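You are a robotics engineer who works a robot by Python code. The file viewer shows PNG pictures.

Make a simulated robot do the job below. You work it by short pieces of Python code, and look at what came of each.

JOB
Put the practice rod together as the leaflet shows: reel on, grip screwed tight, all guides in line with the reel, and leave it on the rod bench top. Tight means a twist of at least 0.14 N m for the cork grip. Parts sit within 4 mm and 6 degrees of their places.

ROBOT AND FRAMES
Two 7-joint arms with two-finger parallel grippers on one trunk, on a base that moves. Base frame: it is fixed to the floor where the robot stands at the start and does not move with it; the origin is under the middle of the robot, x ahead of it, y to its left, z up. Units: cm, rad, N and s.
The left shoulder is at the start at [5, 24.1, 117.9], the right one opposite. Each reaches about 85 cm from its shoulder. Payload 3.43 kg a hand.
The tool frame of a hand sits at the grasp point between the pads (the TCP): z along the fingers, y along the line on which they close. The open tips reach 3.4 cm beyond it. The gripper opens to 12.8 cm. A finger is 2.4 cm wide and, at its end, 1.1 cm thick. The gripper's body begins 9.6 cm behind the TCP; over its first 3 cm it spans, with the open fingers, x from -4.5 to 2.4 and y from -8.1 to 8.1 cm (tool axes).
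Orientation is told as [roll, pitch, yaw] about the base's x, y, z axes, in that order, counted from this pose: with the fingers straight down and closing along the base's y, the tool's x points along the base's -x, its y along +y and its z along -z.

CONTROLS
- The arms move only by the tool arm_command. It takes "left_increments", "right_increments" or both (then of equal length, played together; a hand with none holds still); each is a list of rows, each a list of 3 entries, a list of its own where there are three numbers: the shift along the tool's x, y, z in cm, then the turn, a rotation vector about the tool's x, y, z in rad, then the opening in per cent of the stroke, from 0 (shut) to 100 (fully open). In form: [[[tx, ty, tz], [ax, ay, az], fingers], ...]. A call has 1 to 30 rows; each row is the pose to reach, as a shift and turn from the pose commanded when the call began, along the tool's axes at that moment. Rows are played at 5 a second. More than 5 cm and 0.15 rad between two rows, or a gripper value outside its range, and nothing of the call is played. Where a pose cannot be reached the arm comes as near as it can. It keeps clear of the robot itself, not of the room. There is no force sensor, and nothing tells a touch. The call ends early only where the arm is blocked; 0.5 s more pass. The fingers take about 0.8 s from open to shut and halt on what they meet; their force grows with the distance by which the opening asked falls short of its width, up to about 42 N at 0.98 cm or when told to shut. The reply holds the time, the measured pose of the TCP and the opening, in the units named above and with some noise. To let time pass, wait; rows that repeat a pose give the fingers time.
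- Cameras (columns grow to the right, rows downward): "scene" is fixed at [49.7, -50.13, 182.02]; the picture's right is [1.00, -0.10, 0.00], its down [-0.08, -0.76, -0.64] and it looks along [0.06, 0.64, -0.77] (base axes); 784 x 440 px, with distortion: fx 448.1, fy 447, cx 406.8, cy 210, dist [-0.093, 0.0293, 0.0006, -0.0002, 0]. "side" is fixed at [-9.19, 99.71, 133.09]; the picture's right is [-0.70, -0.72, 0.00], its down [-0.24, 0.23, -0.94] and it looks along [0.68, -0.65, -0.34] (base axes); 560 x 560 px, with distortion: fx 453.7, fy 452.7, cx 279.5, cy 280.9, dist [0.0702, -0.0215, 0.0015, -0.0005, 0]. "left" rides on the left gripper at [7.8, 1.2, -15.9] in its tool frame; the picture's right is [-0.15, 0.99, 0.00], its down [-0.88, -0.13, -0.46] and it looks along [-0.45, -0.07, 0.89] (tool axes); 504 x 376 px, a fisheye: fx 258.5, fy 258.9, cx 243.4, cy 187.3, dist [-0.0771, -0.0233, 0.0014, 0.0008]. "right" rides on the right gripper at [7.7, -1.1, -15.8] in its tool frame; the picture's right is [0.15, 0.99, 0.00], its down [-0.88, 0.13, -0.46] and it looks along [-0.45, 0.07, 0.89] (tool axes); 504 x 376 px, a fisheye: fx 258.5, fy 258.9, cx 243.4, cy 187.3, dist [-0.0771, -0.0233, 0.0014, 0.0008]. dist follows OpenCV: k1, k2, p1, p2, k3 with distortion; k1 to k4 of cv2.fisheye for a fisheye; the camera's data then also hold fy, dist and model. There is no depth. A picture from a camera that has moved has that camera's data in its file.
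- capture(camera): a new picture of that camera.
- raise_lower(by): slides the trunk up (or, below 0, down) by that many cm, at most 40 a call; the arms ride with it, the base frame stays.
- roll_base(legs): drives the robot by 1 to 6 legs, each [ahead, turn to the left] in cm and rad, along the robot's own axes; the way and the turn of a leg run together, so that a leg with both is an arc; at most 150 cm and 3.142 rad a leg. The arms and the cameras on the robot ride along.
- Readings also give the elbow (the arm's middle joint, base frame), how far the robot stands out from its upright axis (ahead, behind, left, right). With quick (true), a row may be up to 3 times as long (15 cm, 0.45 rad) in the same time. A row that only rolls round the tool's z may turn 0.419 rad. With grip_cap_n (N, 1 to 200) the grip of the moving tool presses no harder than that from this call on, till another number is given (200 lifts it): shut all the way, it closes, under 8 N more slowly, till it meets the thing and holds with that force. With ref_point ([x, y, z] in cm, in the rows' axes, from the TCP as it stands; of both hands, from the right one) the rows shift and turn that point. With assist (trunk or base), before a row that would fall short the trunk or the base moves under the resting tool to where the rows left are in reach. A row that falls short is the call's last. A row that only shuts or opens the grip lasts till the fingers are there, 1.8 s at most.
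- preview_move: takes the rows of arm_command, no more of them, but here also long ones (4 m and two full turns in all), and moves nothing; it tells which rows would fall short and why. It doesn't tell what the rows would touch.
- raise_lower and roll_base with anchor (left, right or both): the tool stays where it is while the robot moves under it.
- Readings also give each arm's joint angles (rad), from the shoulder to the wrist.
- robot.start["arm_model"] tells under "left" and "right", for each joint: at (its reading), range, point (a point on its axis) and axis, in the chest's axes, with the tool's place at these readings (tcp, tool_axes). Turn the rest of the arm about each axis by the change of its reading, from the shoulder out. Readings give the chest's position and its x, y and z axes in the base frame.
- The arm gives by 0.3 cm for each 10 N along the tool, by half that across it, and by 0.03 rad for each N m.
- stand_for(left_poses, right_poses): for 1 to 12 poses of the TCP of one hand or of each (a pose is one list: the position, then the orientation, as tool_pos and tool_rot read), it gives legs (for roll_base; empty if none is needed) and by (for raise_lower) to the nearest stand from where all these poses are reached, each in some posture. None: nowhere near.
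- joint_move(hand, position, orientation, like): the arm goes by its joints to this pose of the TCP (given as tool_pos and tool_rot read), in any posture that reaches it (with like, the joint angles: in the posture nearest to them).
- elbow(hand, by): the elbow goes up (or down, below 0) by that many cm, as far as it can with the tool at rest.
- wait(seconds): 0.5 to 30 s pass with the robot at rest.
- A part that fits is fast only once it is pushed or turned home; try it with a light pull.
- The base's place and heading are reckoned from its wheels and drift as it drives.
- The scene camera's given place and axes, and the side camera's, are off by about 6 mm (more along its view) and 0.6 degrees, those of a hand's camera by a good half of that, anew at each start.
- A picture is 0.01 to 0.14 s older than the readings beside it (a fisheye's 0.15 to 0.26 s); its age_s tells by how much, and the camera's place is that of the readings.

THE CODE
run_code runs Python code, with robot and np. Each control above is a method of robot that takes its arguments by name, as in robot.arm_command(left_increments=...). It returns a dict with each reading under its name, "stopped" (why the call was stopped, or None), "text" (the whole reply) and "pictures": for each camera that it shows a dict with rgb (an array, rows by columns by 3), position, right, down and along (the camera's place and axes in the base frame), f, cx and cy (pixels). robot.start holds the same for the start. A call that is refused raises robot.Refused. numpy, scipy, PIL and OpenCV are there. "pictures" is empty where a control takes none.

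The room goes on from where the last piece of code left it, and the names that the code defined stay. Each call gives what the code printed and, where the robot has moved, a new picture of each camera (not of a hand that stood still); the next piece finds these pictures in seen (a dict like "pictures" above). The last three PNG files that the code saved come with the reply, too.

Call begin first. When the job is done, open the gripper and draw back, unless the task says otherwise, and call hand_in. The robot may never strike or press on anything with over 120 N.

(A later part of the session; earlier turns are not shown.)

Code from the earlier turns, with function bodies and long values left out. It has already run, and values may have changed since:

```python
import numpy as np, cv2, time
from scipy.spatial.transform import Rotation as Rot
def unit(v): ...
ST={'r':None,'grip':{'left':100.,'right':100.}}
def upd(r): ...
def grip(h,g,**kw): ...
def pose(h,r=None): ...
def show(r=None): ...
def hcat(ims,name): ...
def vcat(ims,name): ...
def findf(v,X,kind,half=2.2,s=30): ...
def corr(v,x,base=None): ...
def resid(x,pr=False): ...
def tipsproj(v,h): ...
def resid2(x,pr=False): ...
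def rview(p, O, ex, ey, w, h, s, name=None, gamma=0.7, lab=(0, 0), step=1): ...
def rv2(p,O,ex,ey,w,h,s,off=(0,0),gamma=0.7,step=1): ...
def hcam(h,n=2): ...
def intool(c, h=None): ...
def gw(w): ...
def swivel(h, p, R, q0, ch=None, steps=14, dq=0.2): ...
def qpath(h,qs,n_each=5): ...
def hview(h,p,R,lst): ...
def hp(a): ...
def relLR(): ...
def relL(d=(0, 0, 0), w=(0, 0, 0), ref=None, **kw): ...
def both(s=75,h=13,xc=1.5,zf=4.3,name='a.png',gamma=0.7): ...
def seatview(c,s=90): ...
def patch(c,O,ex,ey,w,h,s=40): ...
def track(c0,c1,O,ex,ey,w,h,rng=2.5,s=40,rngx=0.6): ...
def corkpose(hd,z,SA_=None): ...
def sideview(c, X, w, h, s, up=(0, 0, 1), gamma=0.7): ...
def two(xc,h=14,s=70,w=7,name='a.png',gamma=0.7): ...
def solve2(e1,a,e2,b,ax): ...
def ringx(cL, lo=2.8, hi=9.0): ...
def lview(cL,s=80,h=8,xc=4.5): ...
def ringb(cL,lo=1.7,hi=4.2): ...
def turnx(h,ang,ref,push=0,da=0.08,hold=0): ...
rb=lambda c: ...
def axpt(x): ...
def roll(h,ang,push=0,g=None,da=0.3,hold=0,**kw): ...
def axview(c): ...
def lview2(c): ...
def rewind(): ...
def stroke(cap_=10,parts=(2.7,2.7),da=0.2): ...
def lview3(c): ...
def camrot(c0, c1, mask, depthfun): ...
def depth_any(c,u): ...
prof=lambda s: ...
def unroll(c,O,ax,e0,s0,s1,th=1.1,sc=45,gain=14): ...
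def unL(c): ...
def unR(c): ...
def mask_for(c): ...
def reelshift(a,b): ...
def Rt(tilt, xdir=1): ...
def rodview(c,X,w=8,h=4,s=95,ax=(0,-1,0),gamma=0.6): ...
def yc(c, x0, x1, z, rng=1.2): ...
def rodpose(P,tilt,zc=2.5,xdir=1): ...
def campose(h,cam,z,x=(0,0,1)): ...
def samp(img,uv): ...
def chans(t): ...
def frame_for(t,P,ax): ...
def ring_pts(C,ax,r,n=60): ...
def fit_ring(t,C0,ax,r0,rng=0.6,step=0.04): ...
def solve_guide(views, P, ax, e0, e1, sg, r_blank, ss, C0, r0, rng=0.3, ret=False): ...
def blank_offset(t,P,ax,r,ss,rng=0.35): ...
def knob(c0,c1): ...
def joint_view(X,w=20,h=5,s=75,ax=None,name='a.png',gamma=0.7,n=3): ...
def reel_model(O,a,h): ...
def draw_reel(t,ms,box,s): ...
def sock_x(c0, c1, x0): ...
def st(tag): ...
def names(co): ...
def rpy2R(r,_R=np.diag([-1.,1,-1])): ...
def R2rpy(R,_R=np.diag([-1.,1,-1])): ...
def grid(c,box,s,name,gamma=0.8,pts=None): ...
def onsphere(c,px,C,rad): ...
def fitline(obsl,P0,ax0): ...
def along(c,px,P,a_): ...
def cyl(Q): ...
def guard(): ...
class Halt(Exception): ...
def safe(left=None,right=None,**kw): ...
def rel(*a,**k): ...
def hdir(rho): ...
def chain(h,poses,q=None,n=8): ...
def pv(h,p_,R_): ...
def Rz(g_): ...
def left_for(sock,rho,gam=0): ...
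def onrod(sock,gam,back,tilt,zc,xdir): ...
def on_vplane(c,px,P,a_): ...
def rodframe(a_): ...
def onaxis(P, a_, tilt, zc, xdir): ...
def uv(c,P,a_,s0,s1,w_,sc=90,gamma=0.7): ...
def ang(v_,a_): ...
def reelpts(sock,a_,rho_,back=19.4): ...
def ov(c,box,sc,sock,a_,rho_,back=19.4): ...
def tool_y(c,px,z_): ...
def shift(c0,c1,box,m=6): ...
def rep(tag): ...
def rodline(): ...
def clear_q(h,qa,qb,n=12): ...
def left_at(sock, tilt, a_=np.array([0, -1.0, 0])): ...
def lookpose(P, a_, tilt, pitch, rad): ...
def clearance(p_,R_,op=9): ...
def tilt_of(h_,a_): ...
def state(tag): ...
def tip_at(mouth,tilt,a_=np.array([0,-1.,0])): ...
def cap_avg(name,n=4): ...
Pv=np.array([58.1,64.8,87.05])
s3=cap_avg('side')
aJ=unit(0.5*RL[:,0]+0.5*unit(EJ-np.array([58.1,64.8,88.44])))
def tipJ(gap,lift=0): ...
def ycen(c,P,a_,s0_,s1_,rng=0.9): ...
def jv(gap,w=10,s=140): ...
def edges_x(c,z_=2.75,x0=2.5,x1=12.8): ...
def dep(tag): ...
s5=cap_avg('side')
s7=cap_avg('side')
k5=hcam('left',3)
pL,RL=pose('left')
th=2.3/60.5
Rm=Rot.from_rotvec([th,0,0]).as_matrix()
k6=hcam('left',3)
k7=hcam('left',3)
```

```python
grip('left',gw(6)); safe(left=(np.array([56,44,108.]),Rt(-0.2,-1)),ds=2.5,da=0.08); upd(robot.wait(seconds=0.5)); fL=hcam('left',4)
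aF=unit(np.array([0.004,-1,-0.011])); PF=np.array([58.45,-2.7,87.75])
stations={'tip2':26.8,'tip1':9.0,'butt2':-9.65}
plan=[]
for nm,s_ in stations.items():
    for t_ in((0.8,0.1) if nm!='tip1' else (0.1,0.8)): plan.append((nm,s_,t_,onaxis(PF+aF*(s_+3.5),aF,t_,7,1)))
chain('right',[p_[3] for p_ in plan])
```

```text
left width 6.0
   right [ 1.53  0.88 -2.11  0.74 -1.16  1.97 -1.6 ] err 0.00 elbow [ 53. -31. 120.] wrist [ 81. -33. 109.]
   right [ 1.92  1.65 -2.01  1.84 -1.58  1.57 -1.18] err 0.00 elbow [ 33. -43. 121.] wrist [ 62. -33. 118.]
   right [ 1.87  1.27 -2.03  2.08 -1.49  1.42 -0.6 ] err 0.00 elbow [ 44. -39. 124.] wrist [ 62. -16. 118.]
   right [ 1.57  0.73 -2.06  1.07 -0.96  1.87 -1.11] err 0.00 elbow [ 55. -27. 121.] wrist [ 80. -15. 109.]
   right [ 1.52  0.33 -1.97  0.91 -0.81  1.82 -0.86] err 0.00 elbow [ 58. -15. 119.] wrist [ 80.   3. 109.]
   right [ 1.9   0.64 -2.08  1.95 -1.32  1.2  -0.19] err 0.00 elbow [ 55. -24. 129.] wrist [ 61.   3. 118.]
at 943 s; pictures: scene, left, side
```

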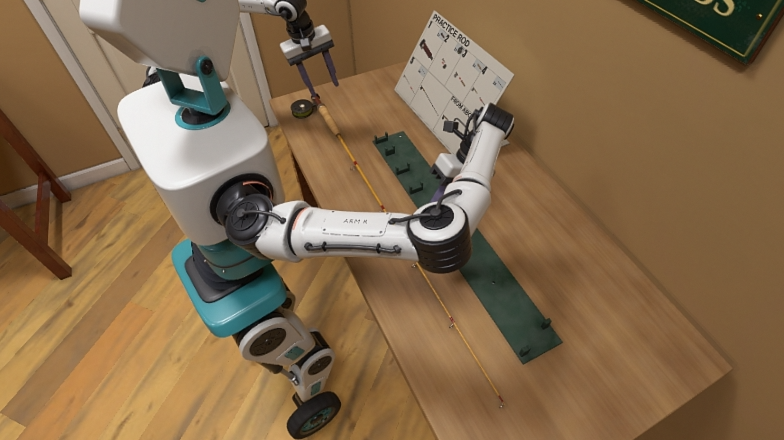

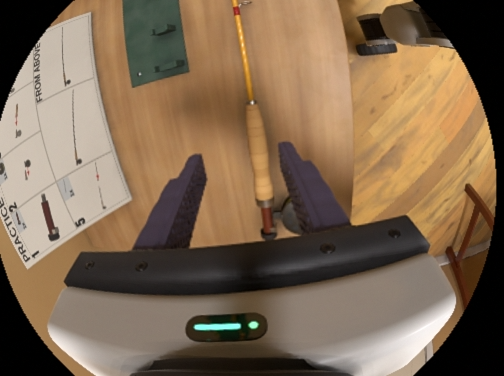

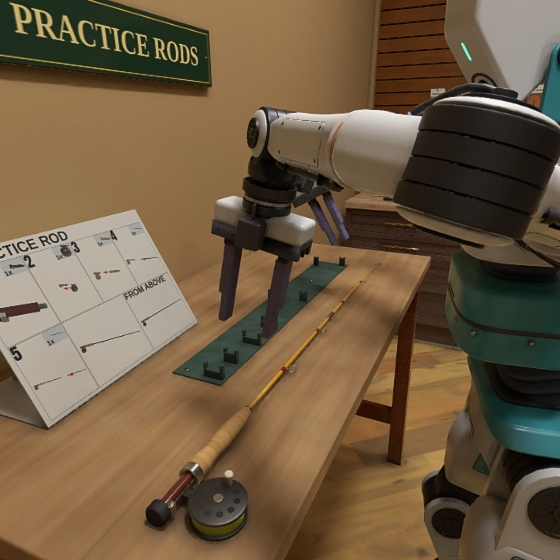

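```python
grip('right',gw(3.0))
FV={}
safe(right=onaxis(PF+aF*12.5,aF,0.45,12,1),ds=1.5,da=0.07)
for nm,t_ in(('tip1',0.1),('tip1',0.45),('tip1',0.78),('butt2',0.78),('butt2',0.45),('butt2',0.1)):
    safe(right=onaxis(PF+aF*(stations[nm]+4),aF,t_,7.3,1),ds=1.5,da=0.07); upd(robot.wait(seconds=0.5)); FV[nm,t_]=hcam('right',6)
safe(right=onaxis(PF+aF*(-3),aF,0.1,18,1),ds=2,da=0.07)
rows_=[]
for nm in('tip1','butt2'):
    ims=[]
    for t_ in(0.1,0.45,0.78):
        v=FV[nm,t_]; im,d_,e_=uv(v,PF,aF,stations[nm]-2,stations[nm]+1.4,3.6,150,0.6); ims.append(im); print(nm,'view',((ang(d_,aF)+180)%360-180).round(1),'D',((PF-v['position'])@d_).round(1))
    rows_.append(hcat(ims,None))
vcat(rows_,'a.png'); show()
```

```text
right width 3.02
tip1 view 2.8 D 24.0
tip1 view 22.3 D 23.7
tip1 view 41.4 D 24.0
butt2 view 2.5 D 23.9
butt2 view 22.7 D 24.0
butt2 view 41.9 D 23.8
t 961.0 stopped None chest [ 17.746  10.23  122.35 ]
  left [ 56.05  43.86 108.18] [-0.194 -0.003  1.572] w 6.0 q [ 2.09  1.02 -1.89  2.02 -1.41  1.44 -0.81] elb [ 28.  63. 131.]
  right [ 60.22  -0.   105.94] [-0.096  0.007 -1.561] w 3.02 q [ 2.06  0.78 -1.94  1.95 -1.16  1.46 -0.3 ] elb [ 52. -28. 133.]
at 961 s; pictures: scene, right, side, a.png
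```

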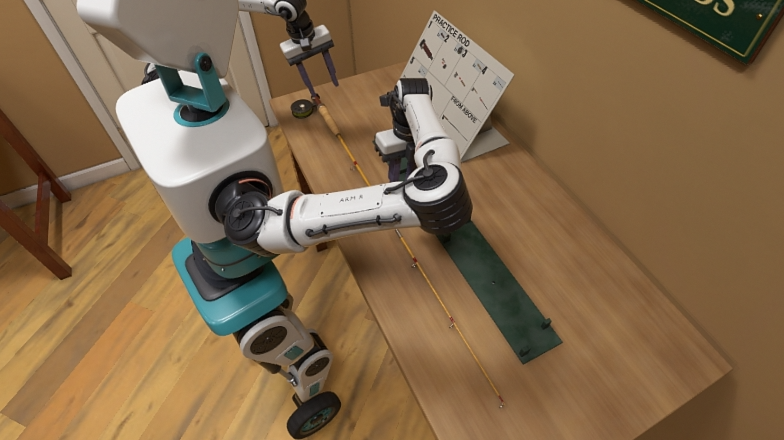

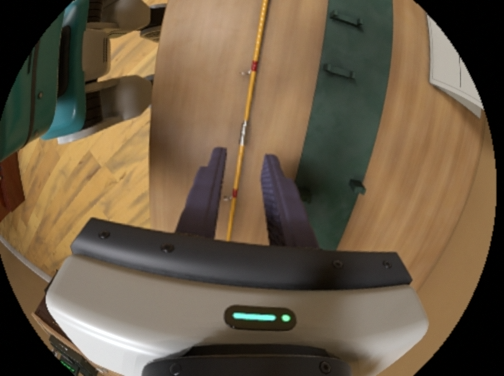

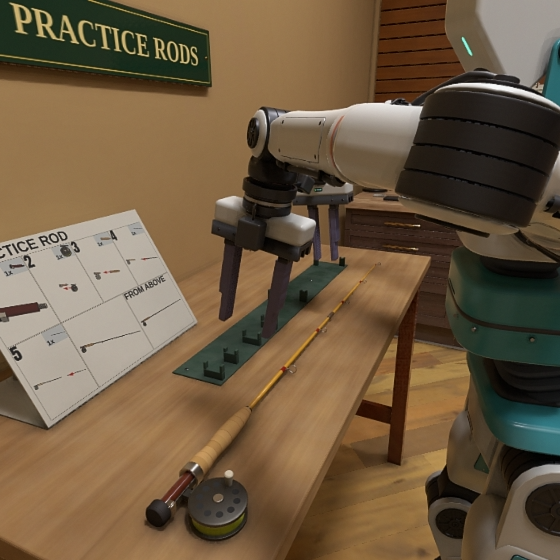

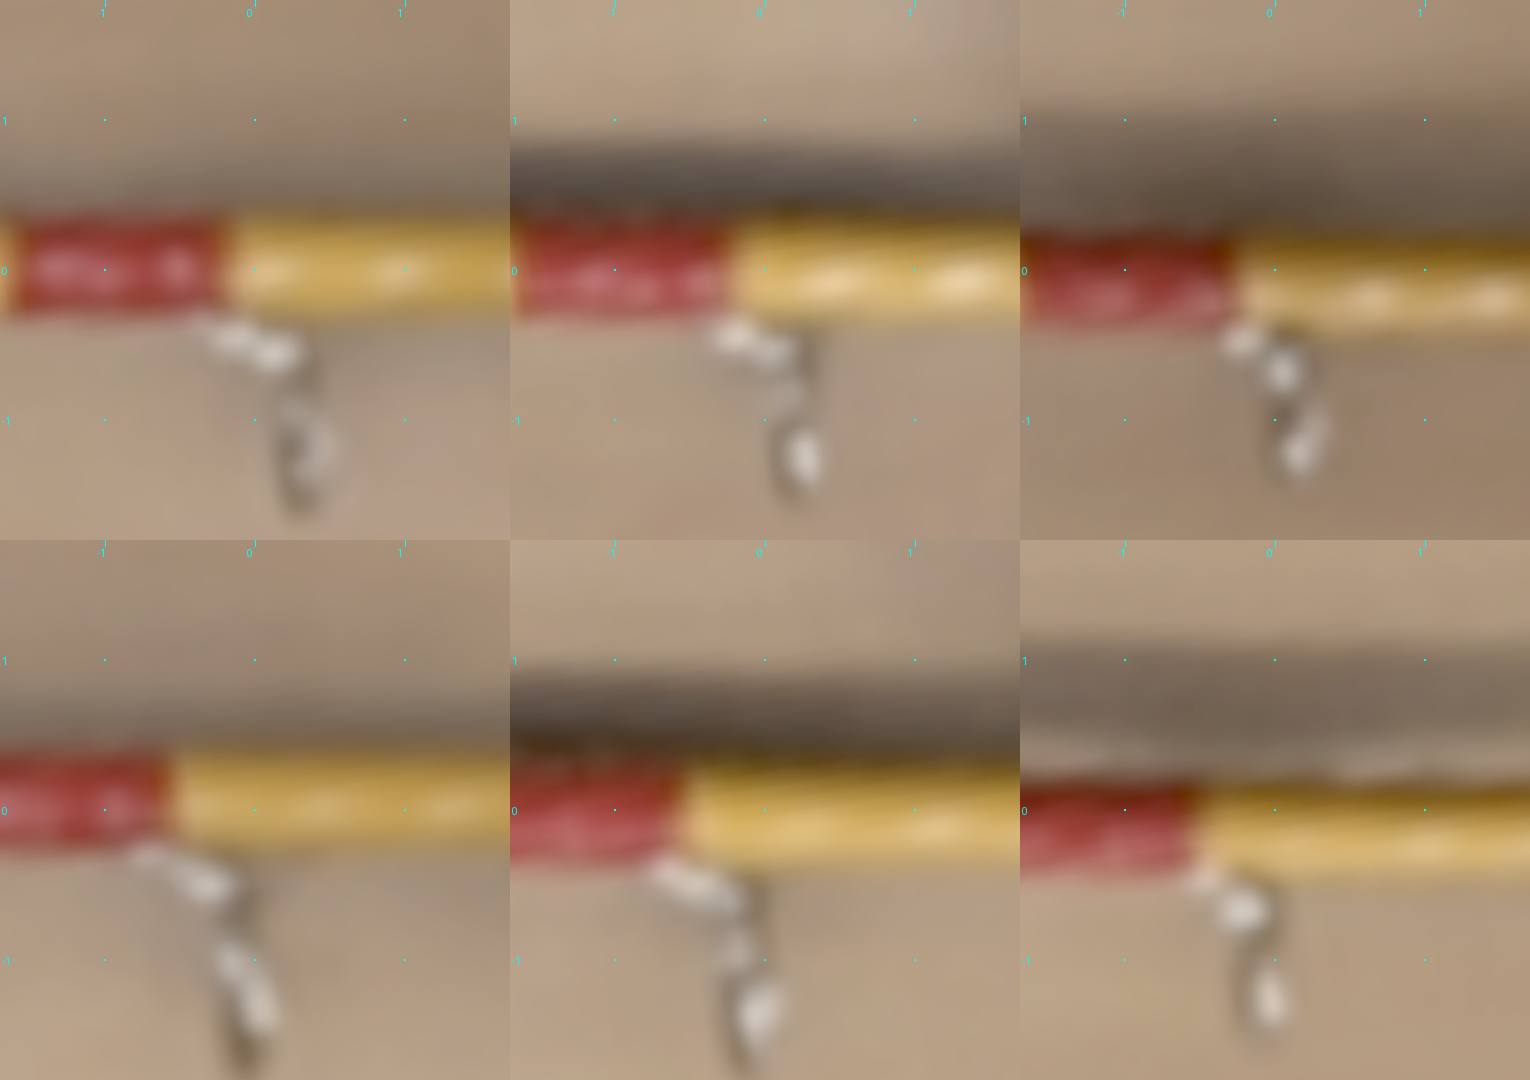

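```python
safe(right=(np.array([62,-22,116.]),Rt(0.0,1)),ds=2.5,da=0.07); grip('right',100)
SF=np.array([58.2,41.2,88.35])
safe(left=onaxis(SF+aF*3.0,aF,0,10,-1),ds=2,da=0.07); upd(robot.wait(seconds=0.5)); f1=hcam('left',4)
im1,d_,e_=uv(f1,SF,aF,-3,17,5,70)
grip('left',100)
safe(left=onaxis(SF-aF*16,aF,0,10,-1),ds=2,da=0.07); upd(robot.wait(seconds=0.5)); f2=hcam('left',4)
im2,d_,e_=uv(f2,SF+np.array([-3.5,0,0]),aF,-26,-6,14,70)
vcat([im1,im2],'a.png')
safe(left=(np.array([54,48,116.]),Rt(-0.1,-1)),ds=2.5,da=0.07); upd(robot.wait(seconds=1.5)); show()
sF=cap_avg('scene'); dF=cap_avg('side')
st0=robot.start['pictures']['scene']
hcat([grid(st0,(260,0,620,440),2,None),grid(sF,(260,0,620,440),2,None)],'b.png')
grid(dF,(130,240,400,560),3.5,'c.png')
```

```text
off right [-0.292  0.223  0.04 ] 0.007
right width 12.83
left width 12.83
off left [-0.207  0.302 -0.25 ] 0.006
t 976.0 stopped None chest [ 17.9   10.02 122.33]
  left [ 53.8   48.33 115.7 ] [-0.101 -0.004  1.574] w 12.83 q [ 2.21  1.06 -1.81  1.86 -1.25  1.71 -0.98] elb [ 26.  63. 132.]
  right [ 61.69 -21.69 116.09] [-0.007  0.002 -1.572] w 12.83 q [ 2.37  1.32 -1.92  1.87 -1.25  1.92 -0.79] elb [ 41. -40. 129.]
at 976 s; pictures: scene, right, left, side, a.png, b.png, c.png
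```

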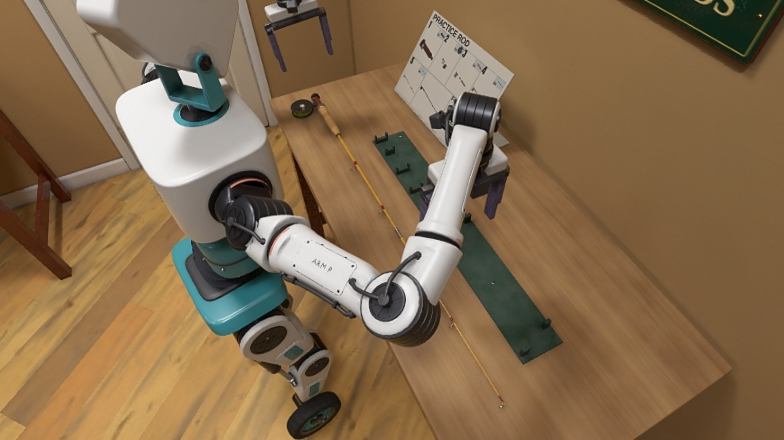

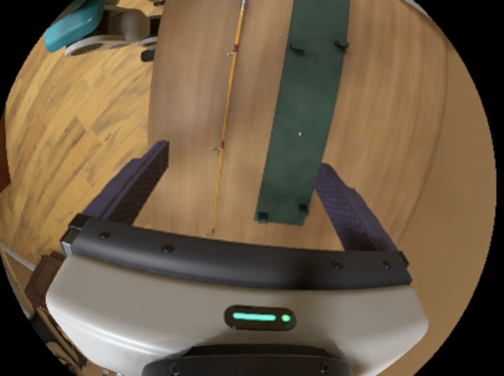

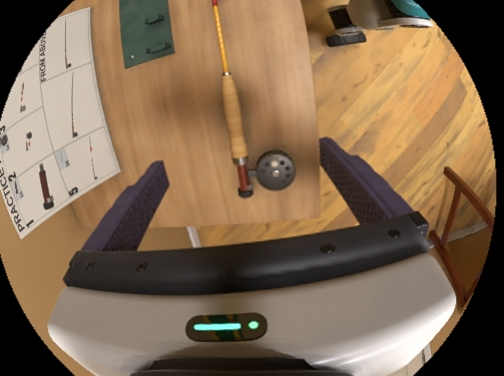

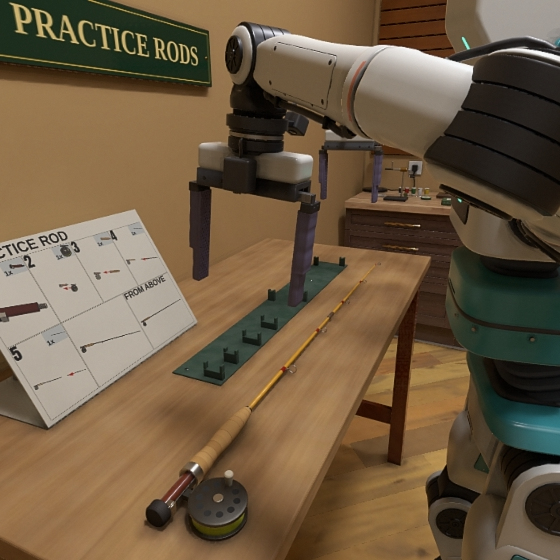

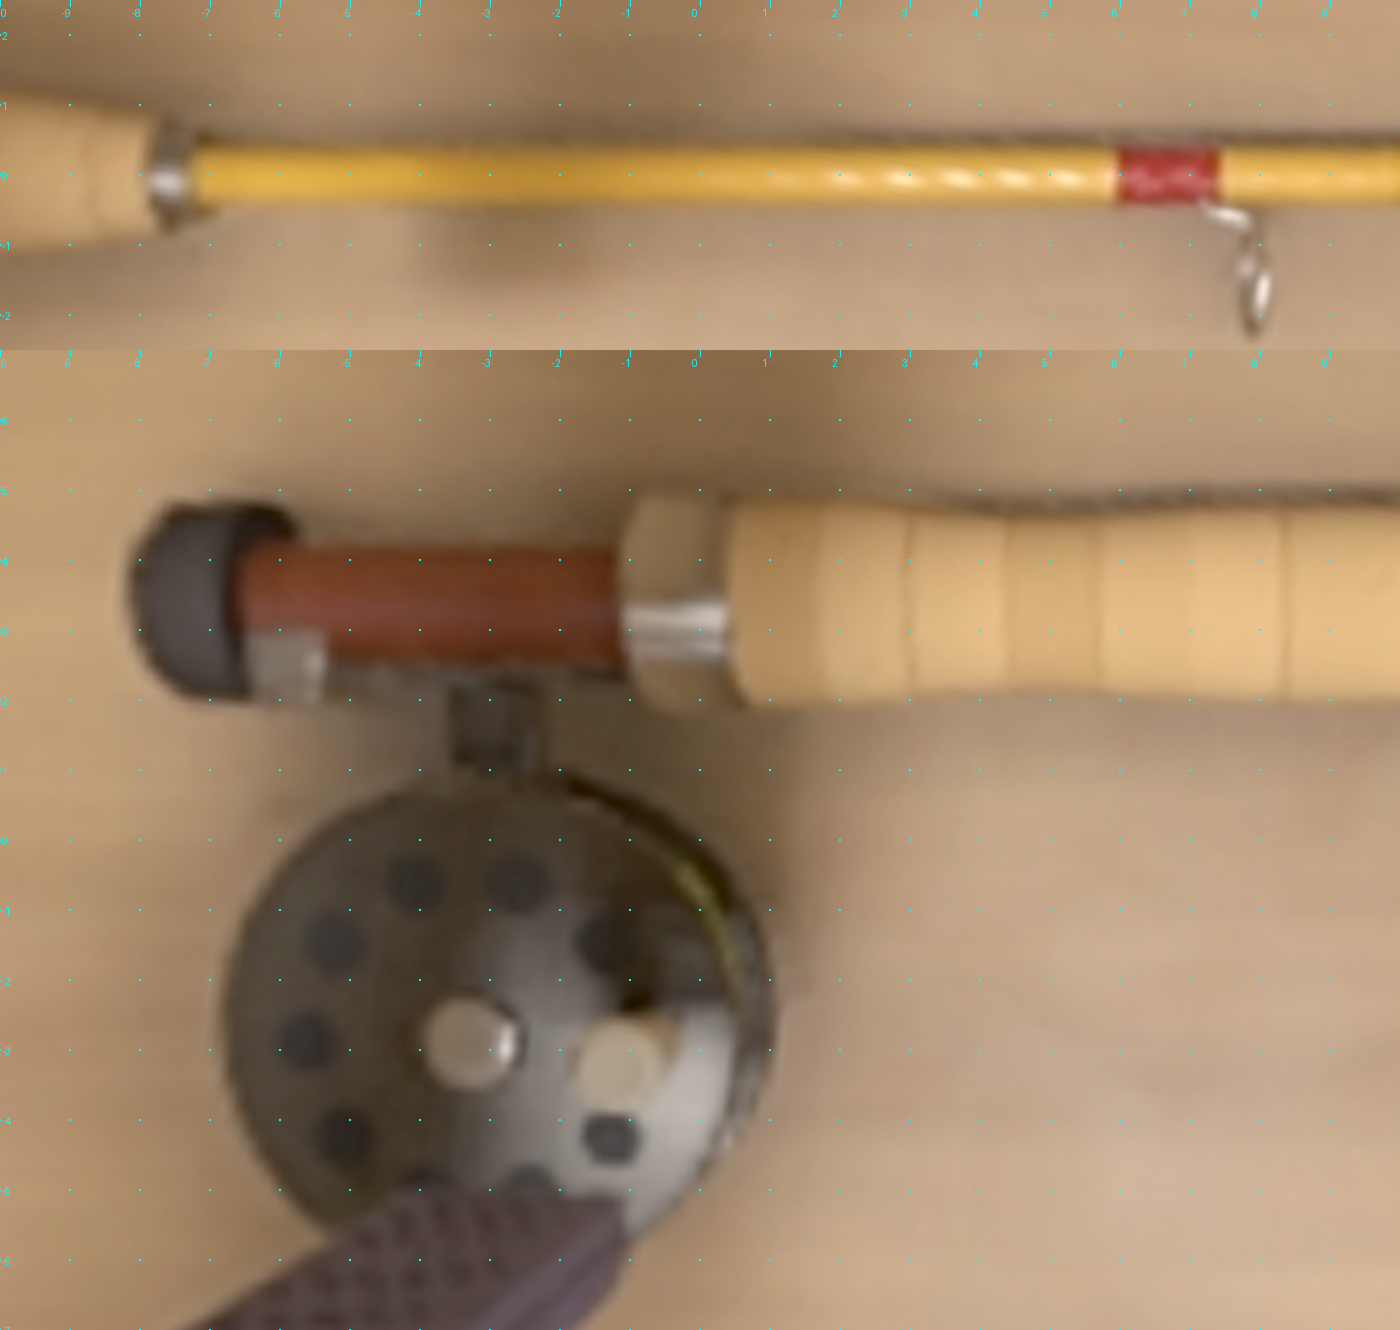

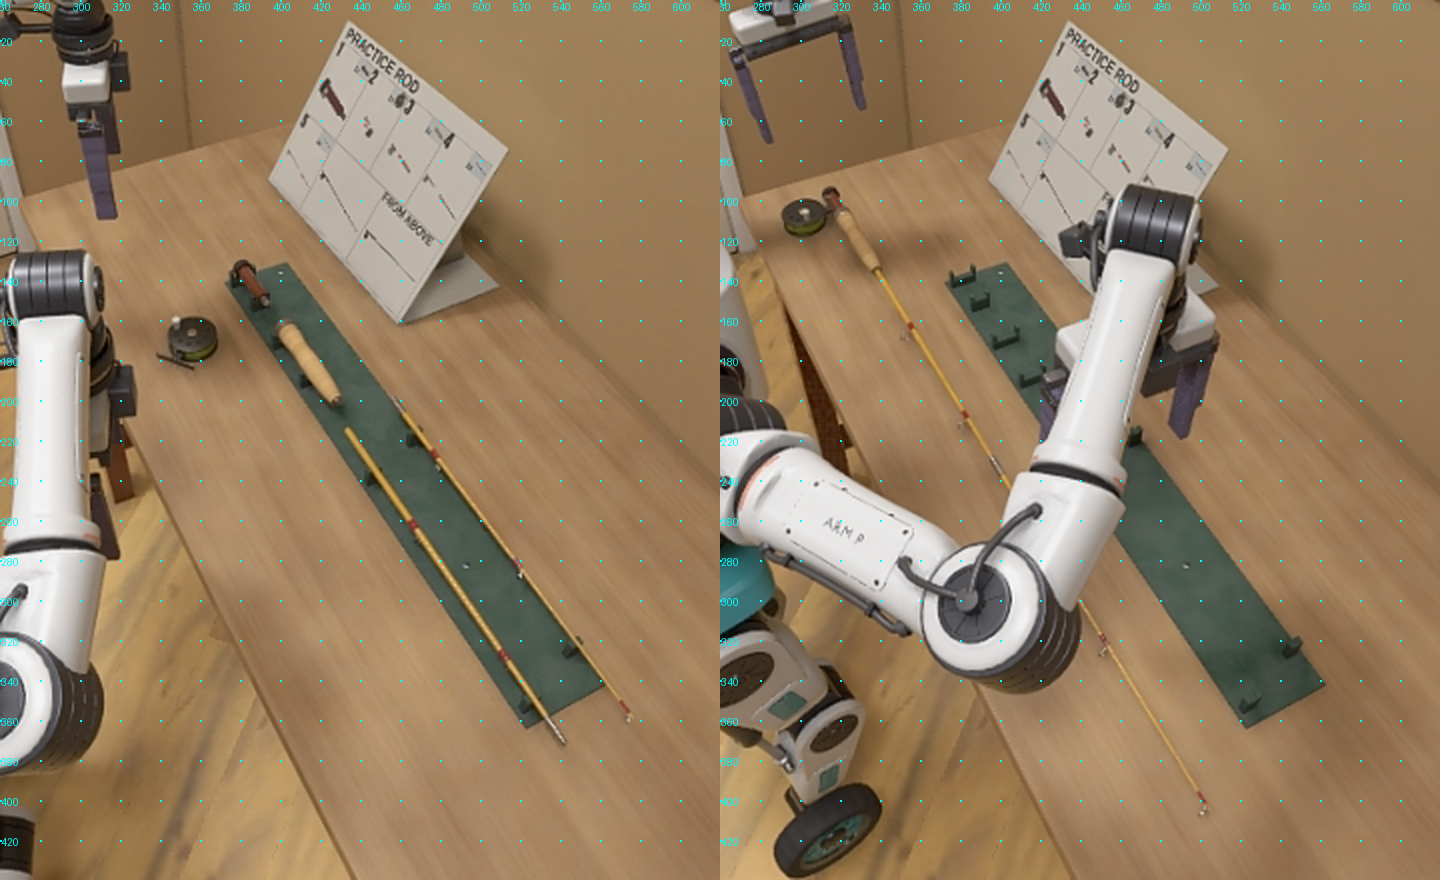

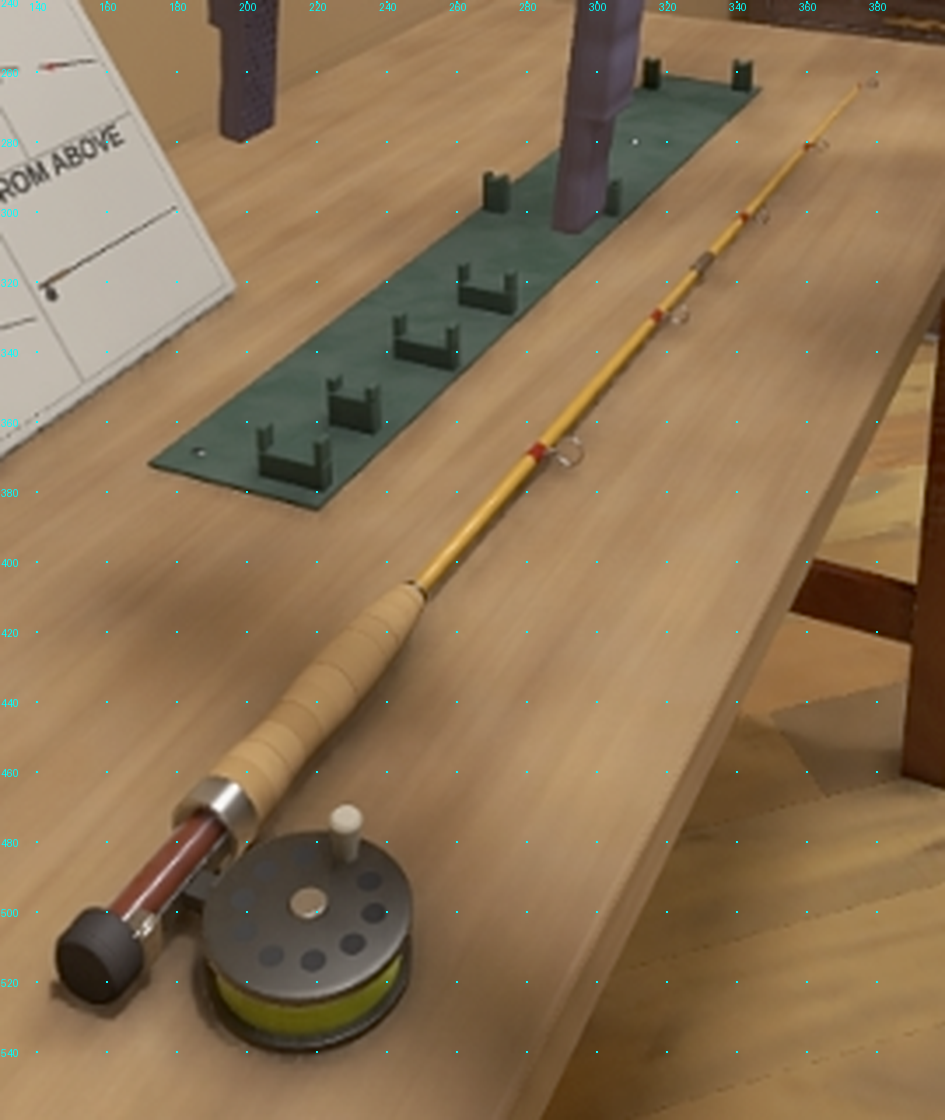

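Request:
hand_in()

```text
Handed in.
```

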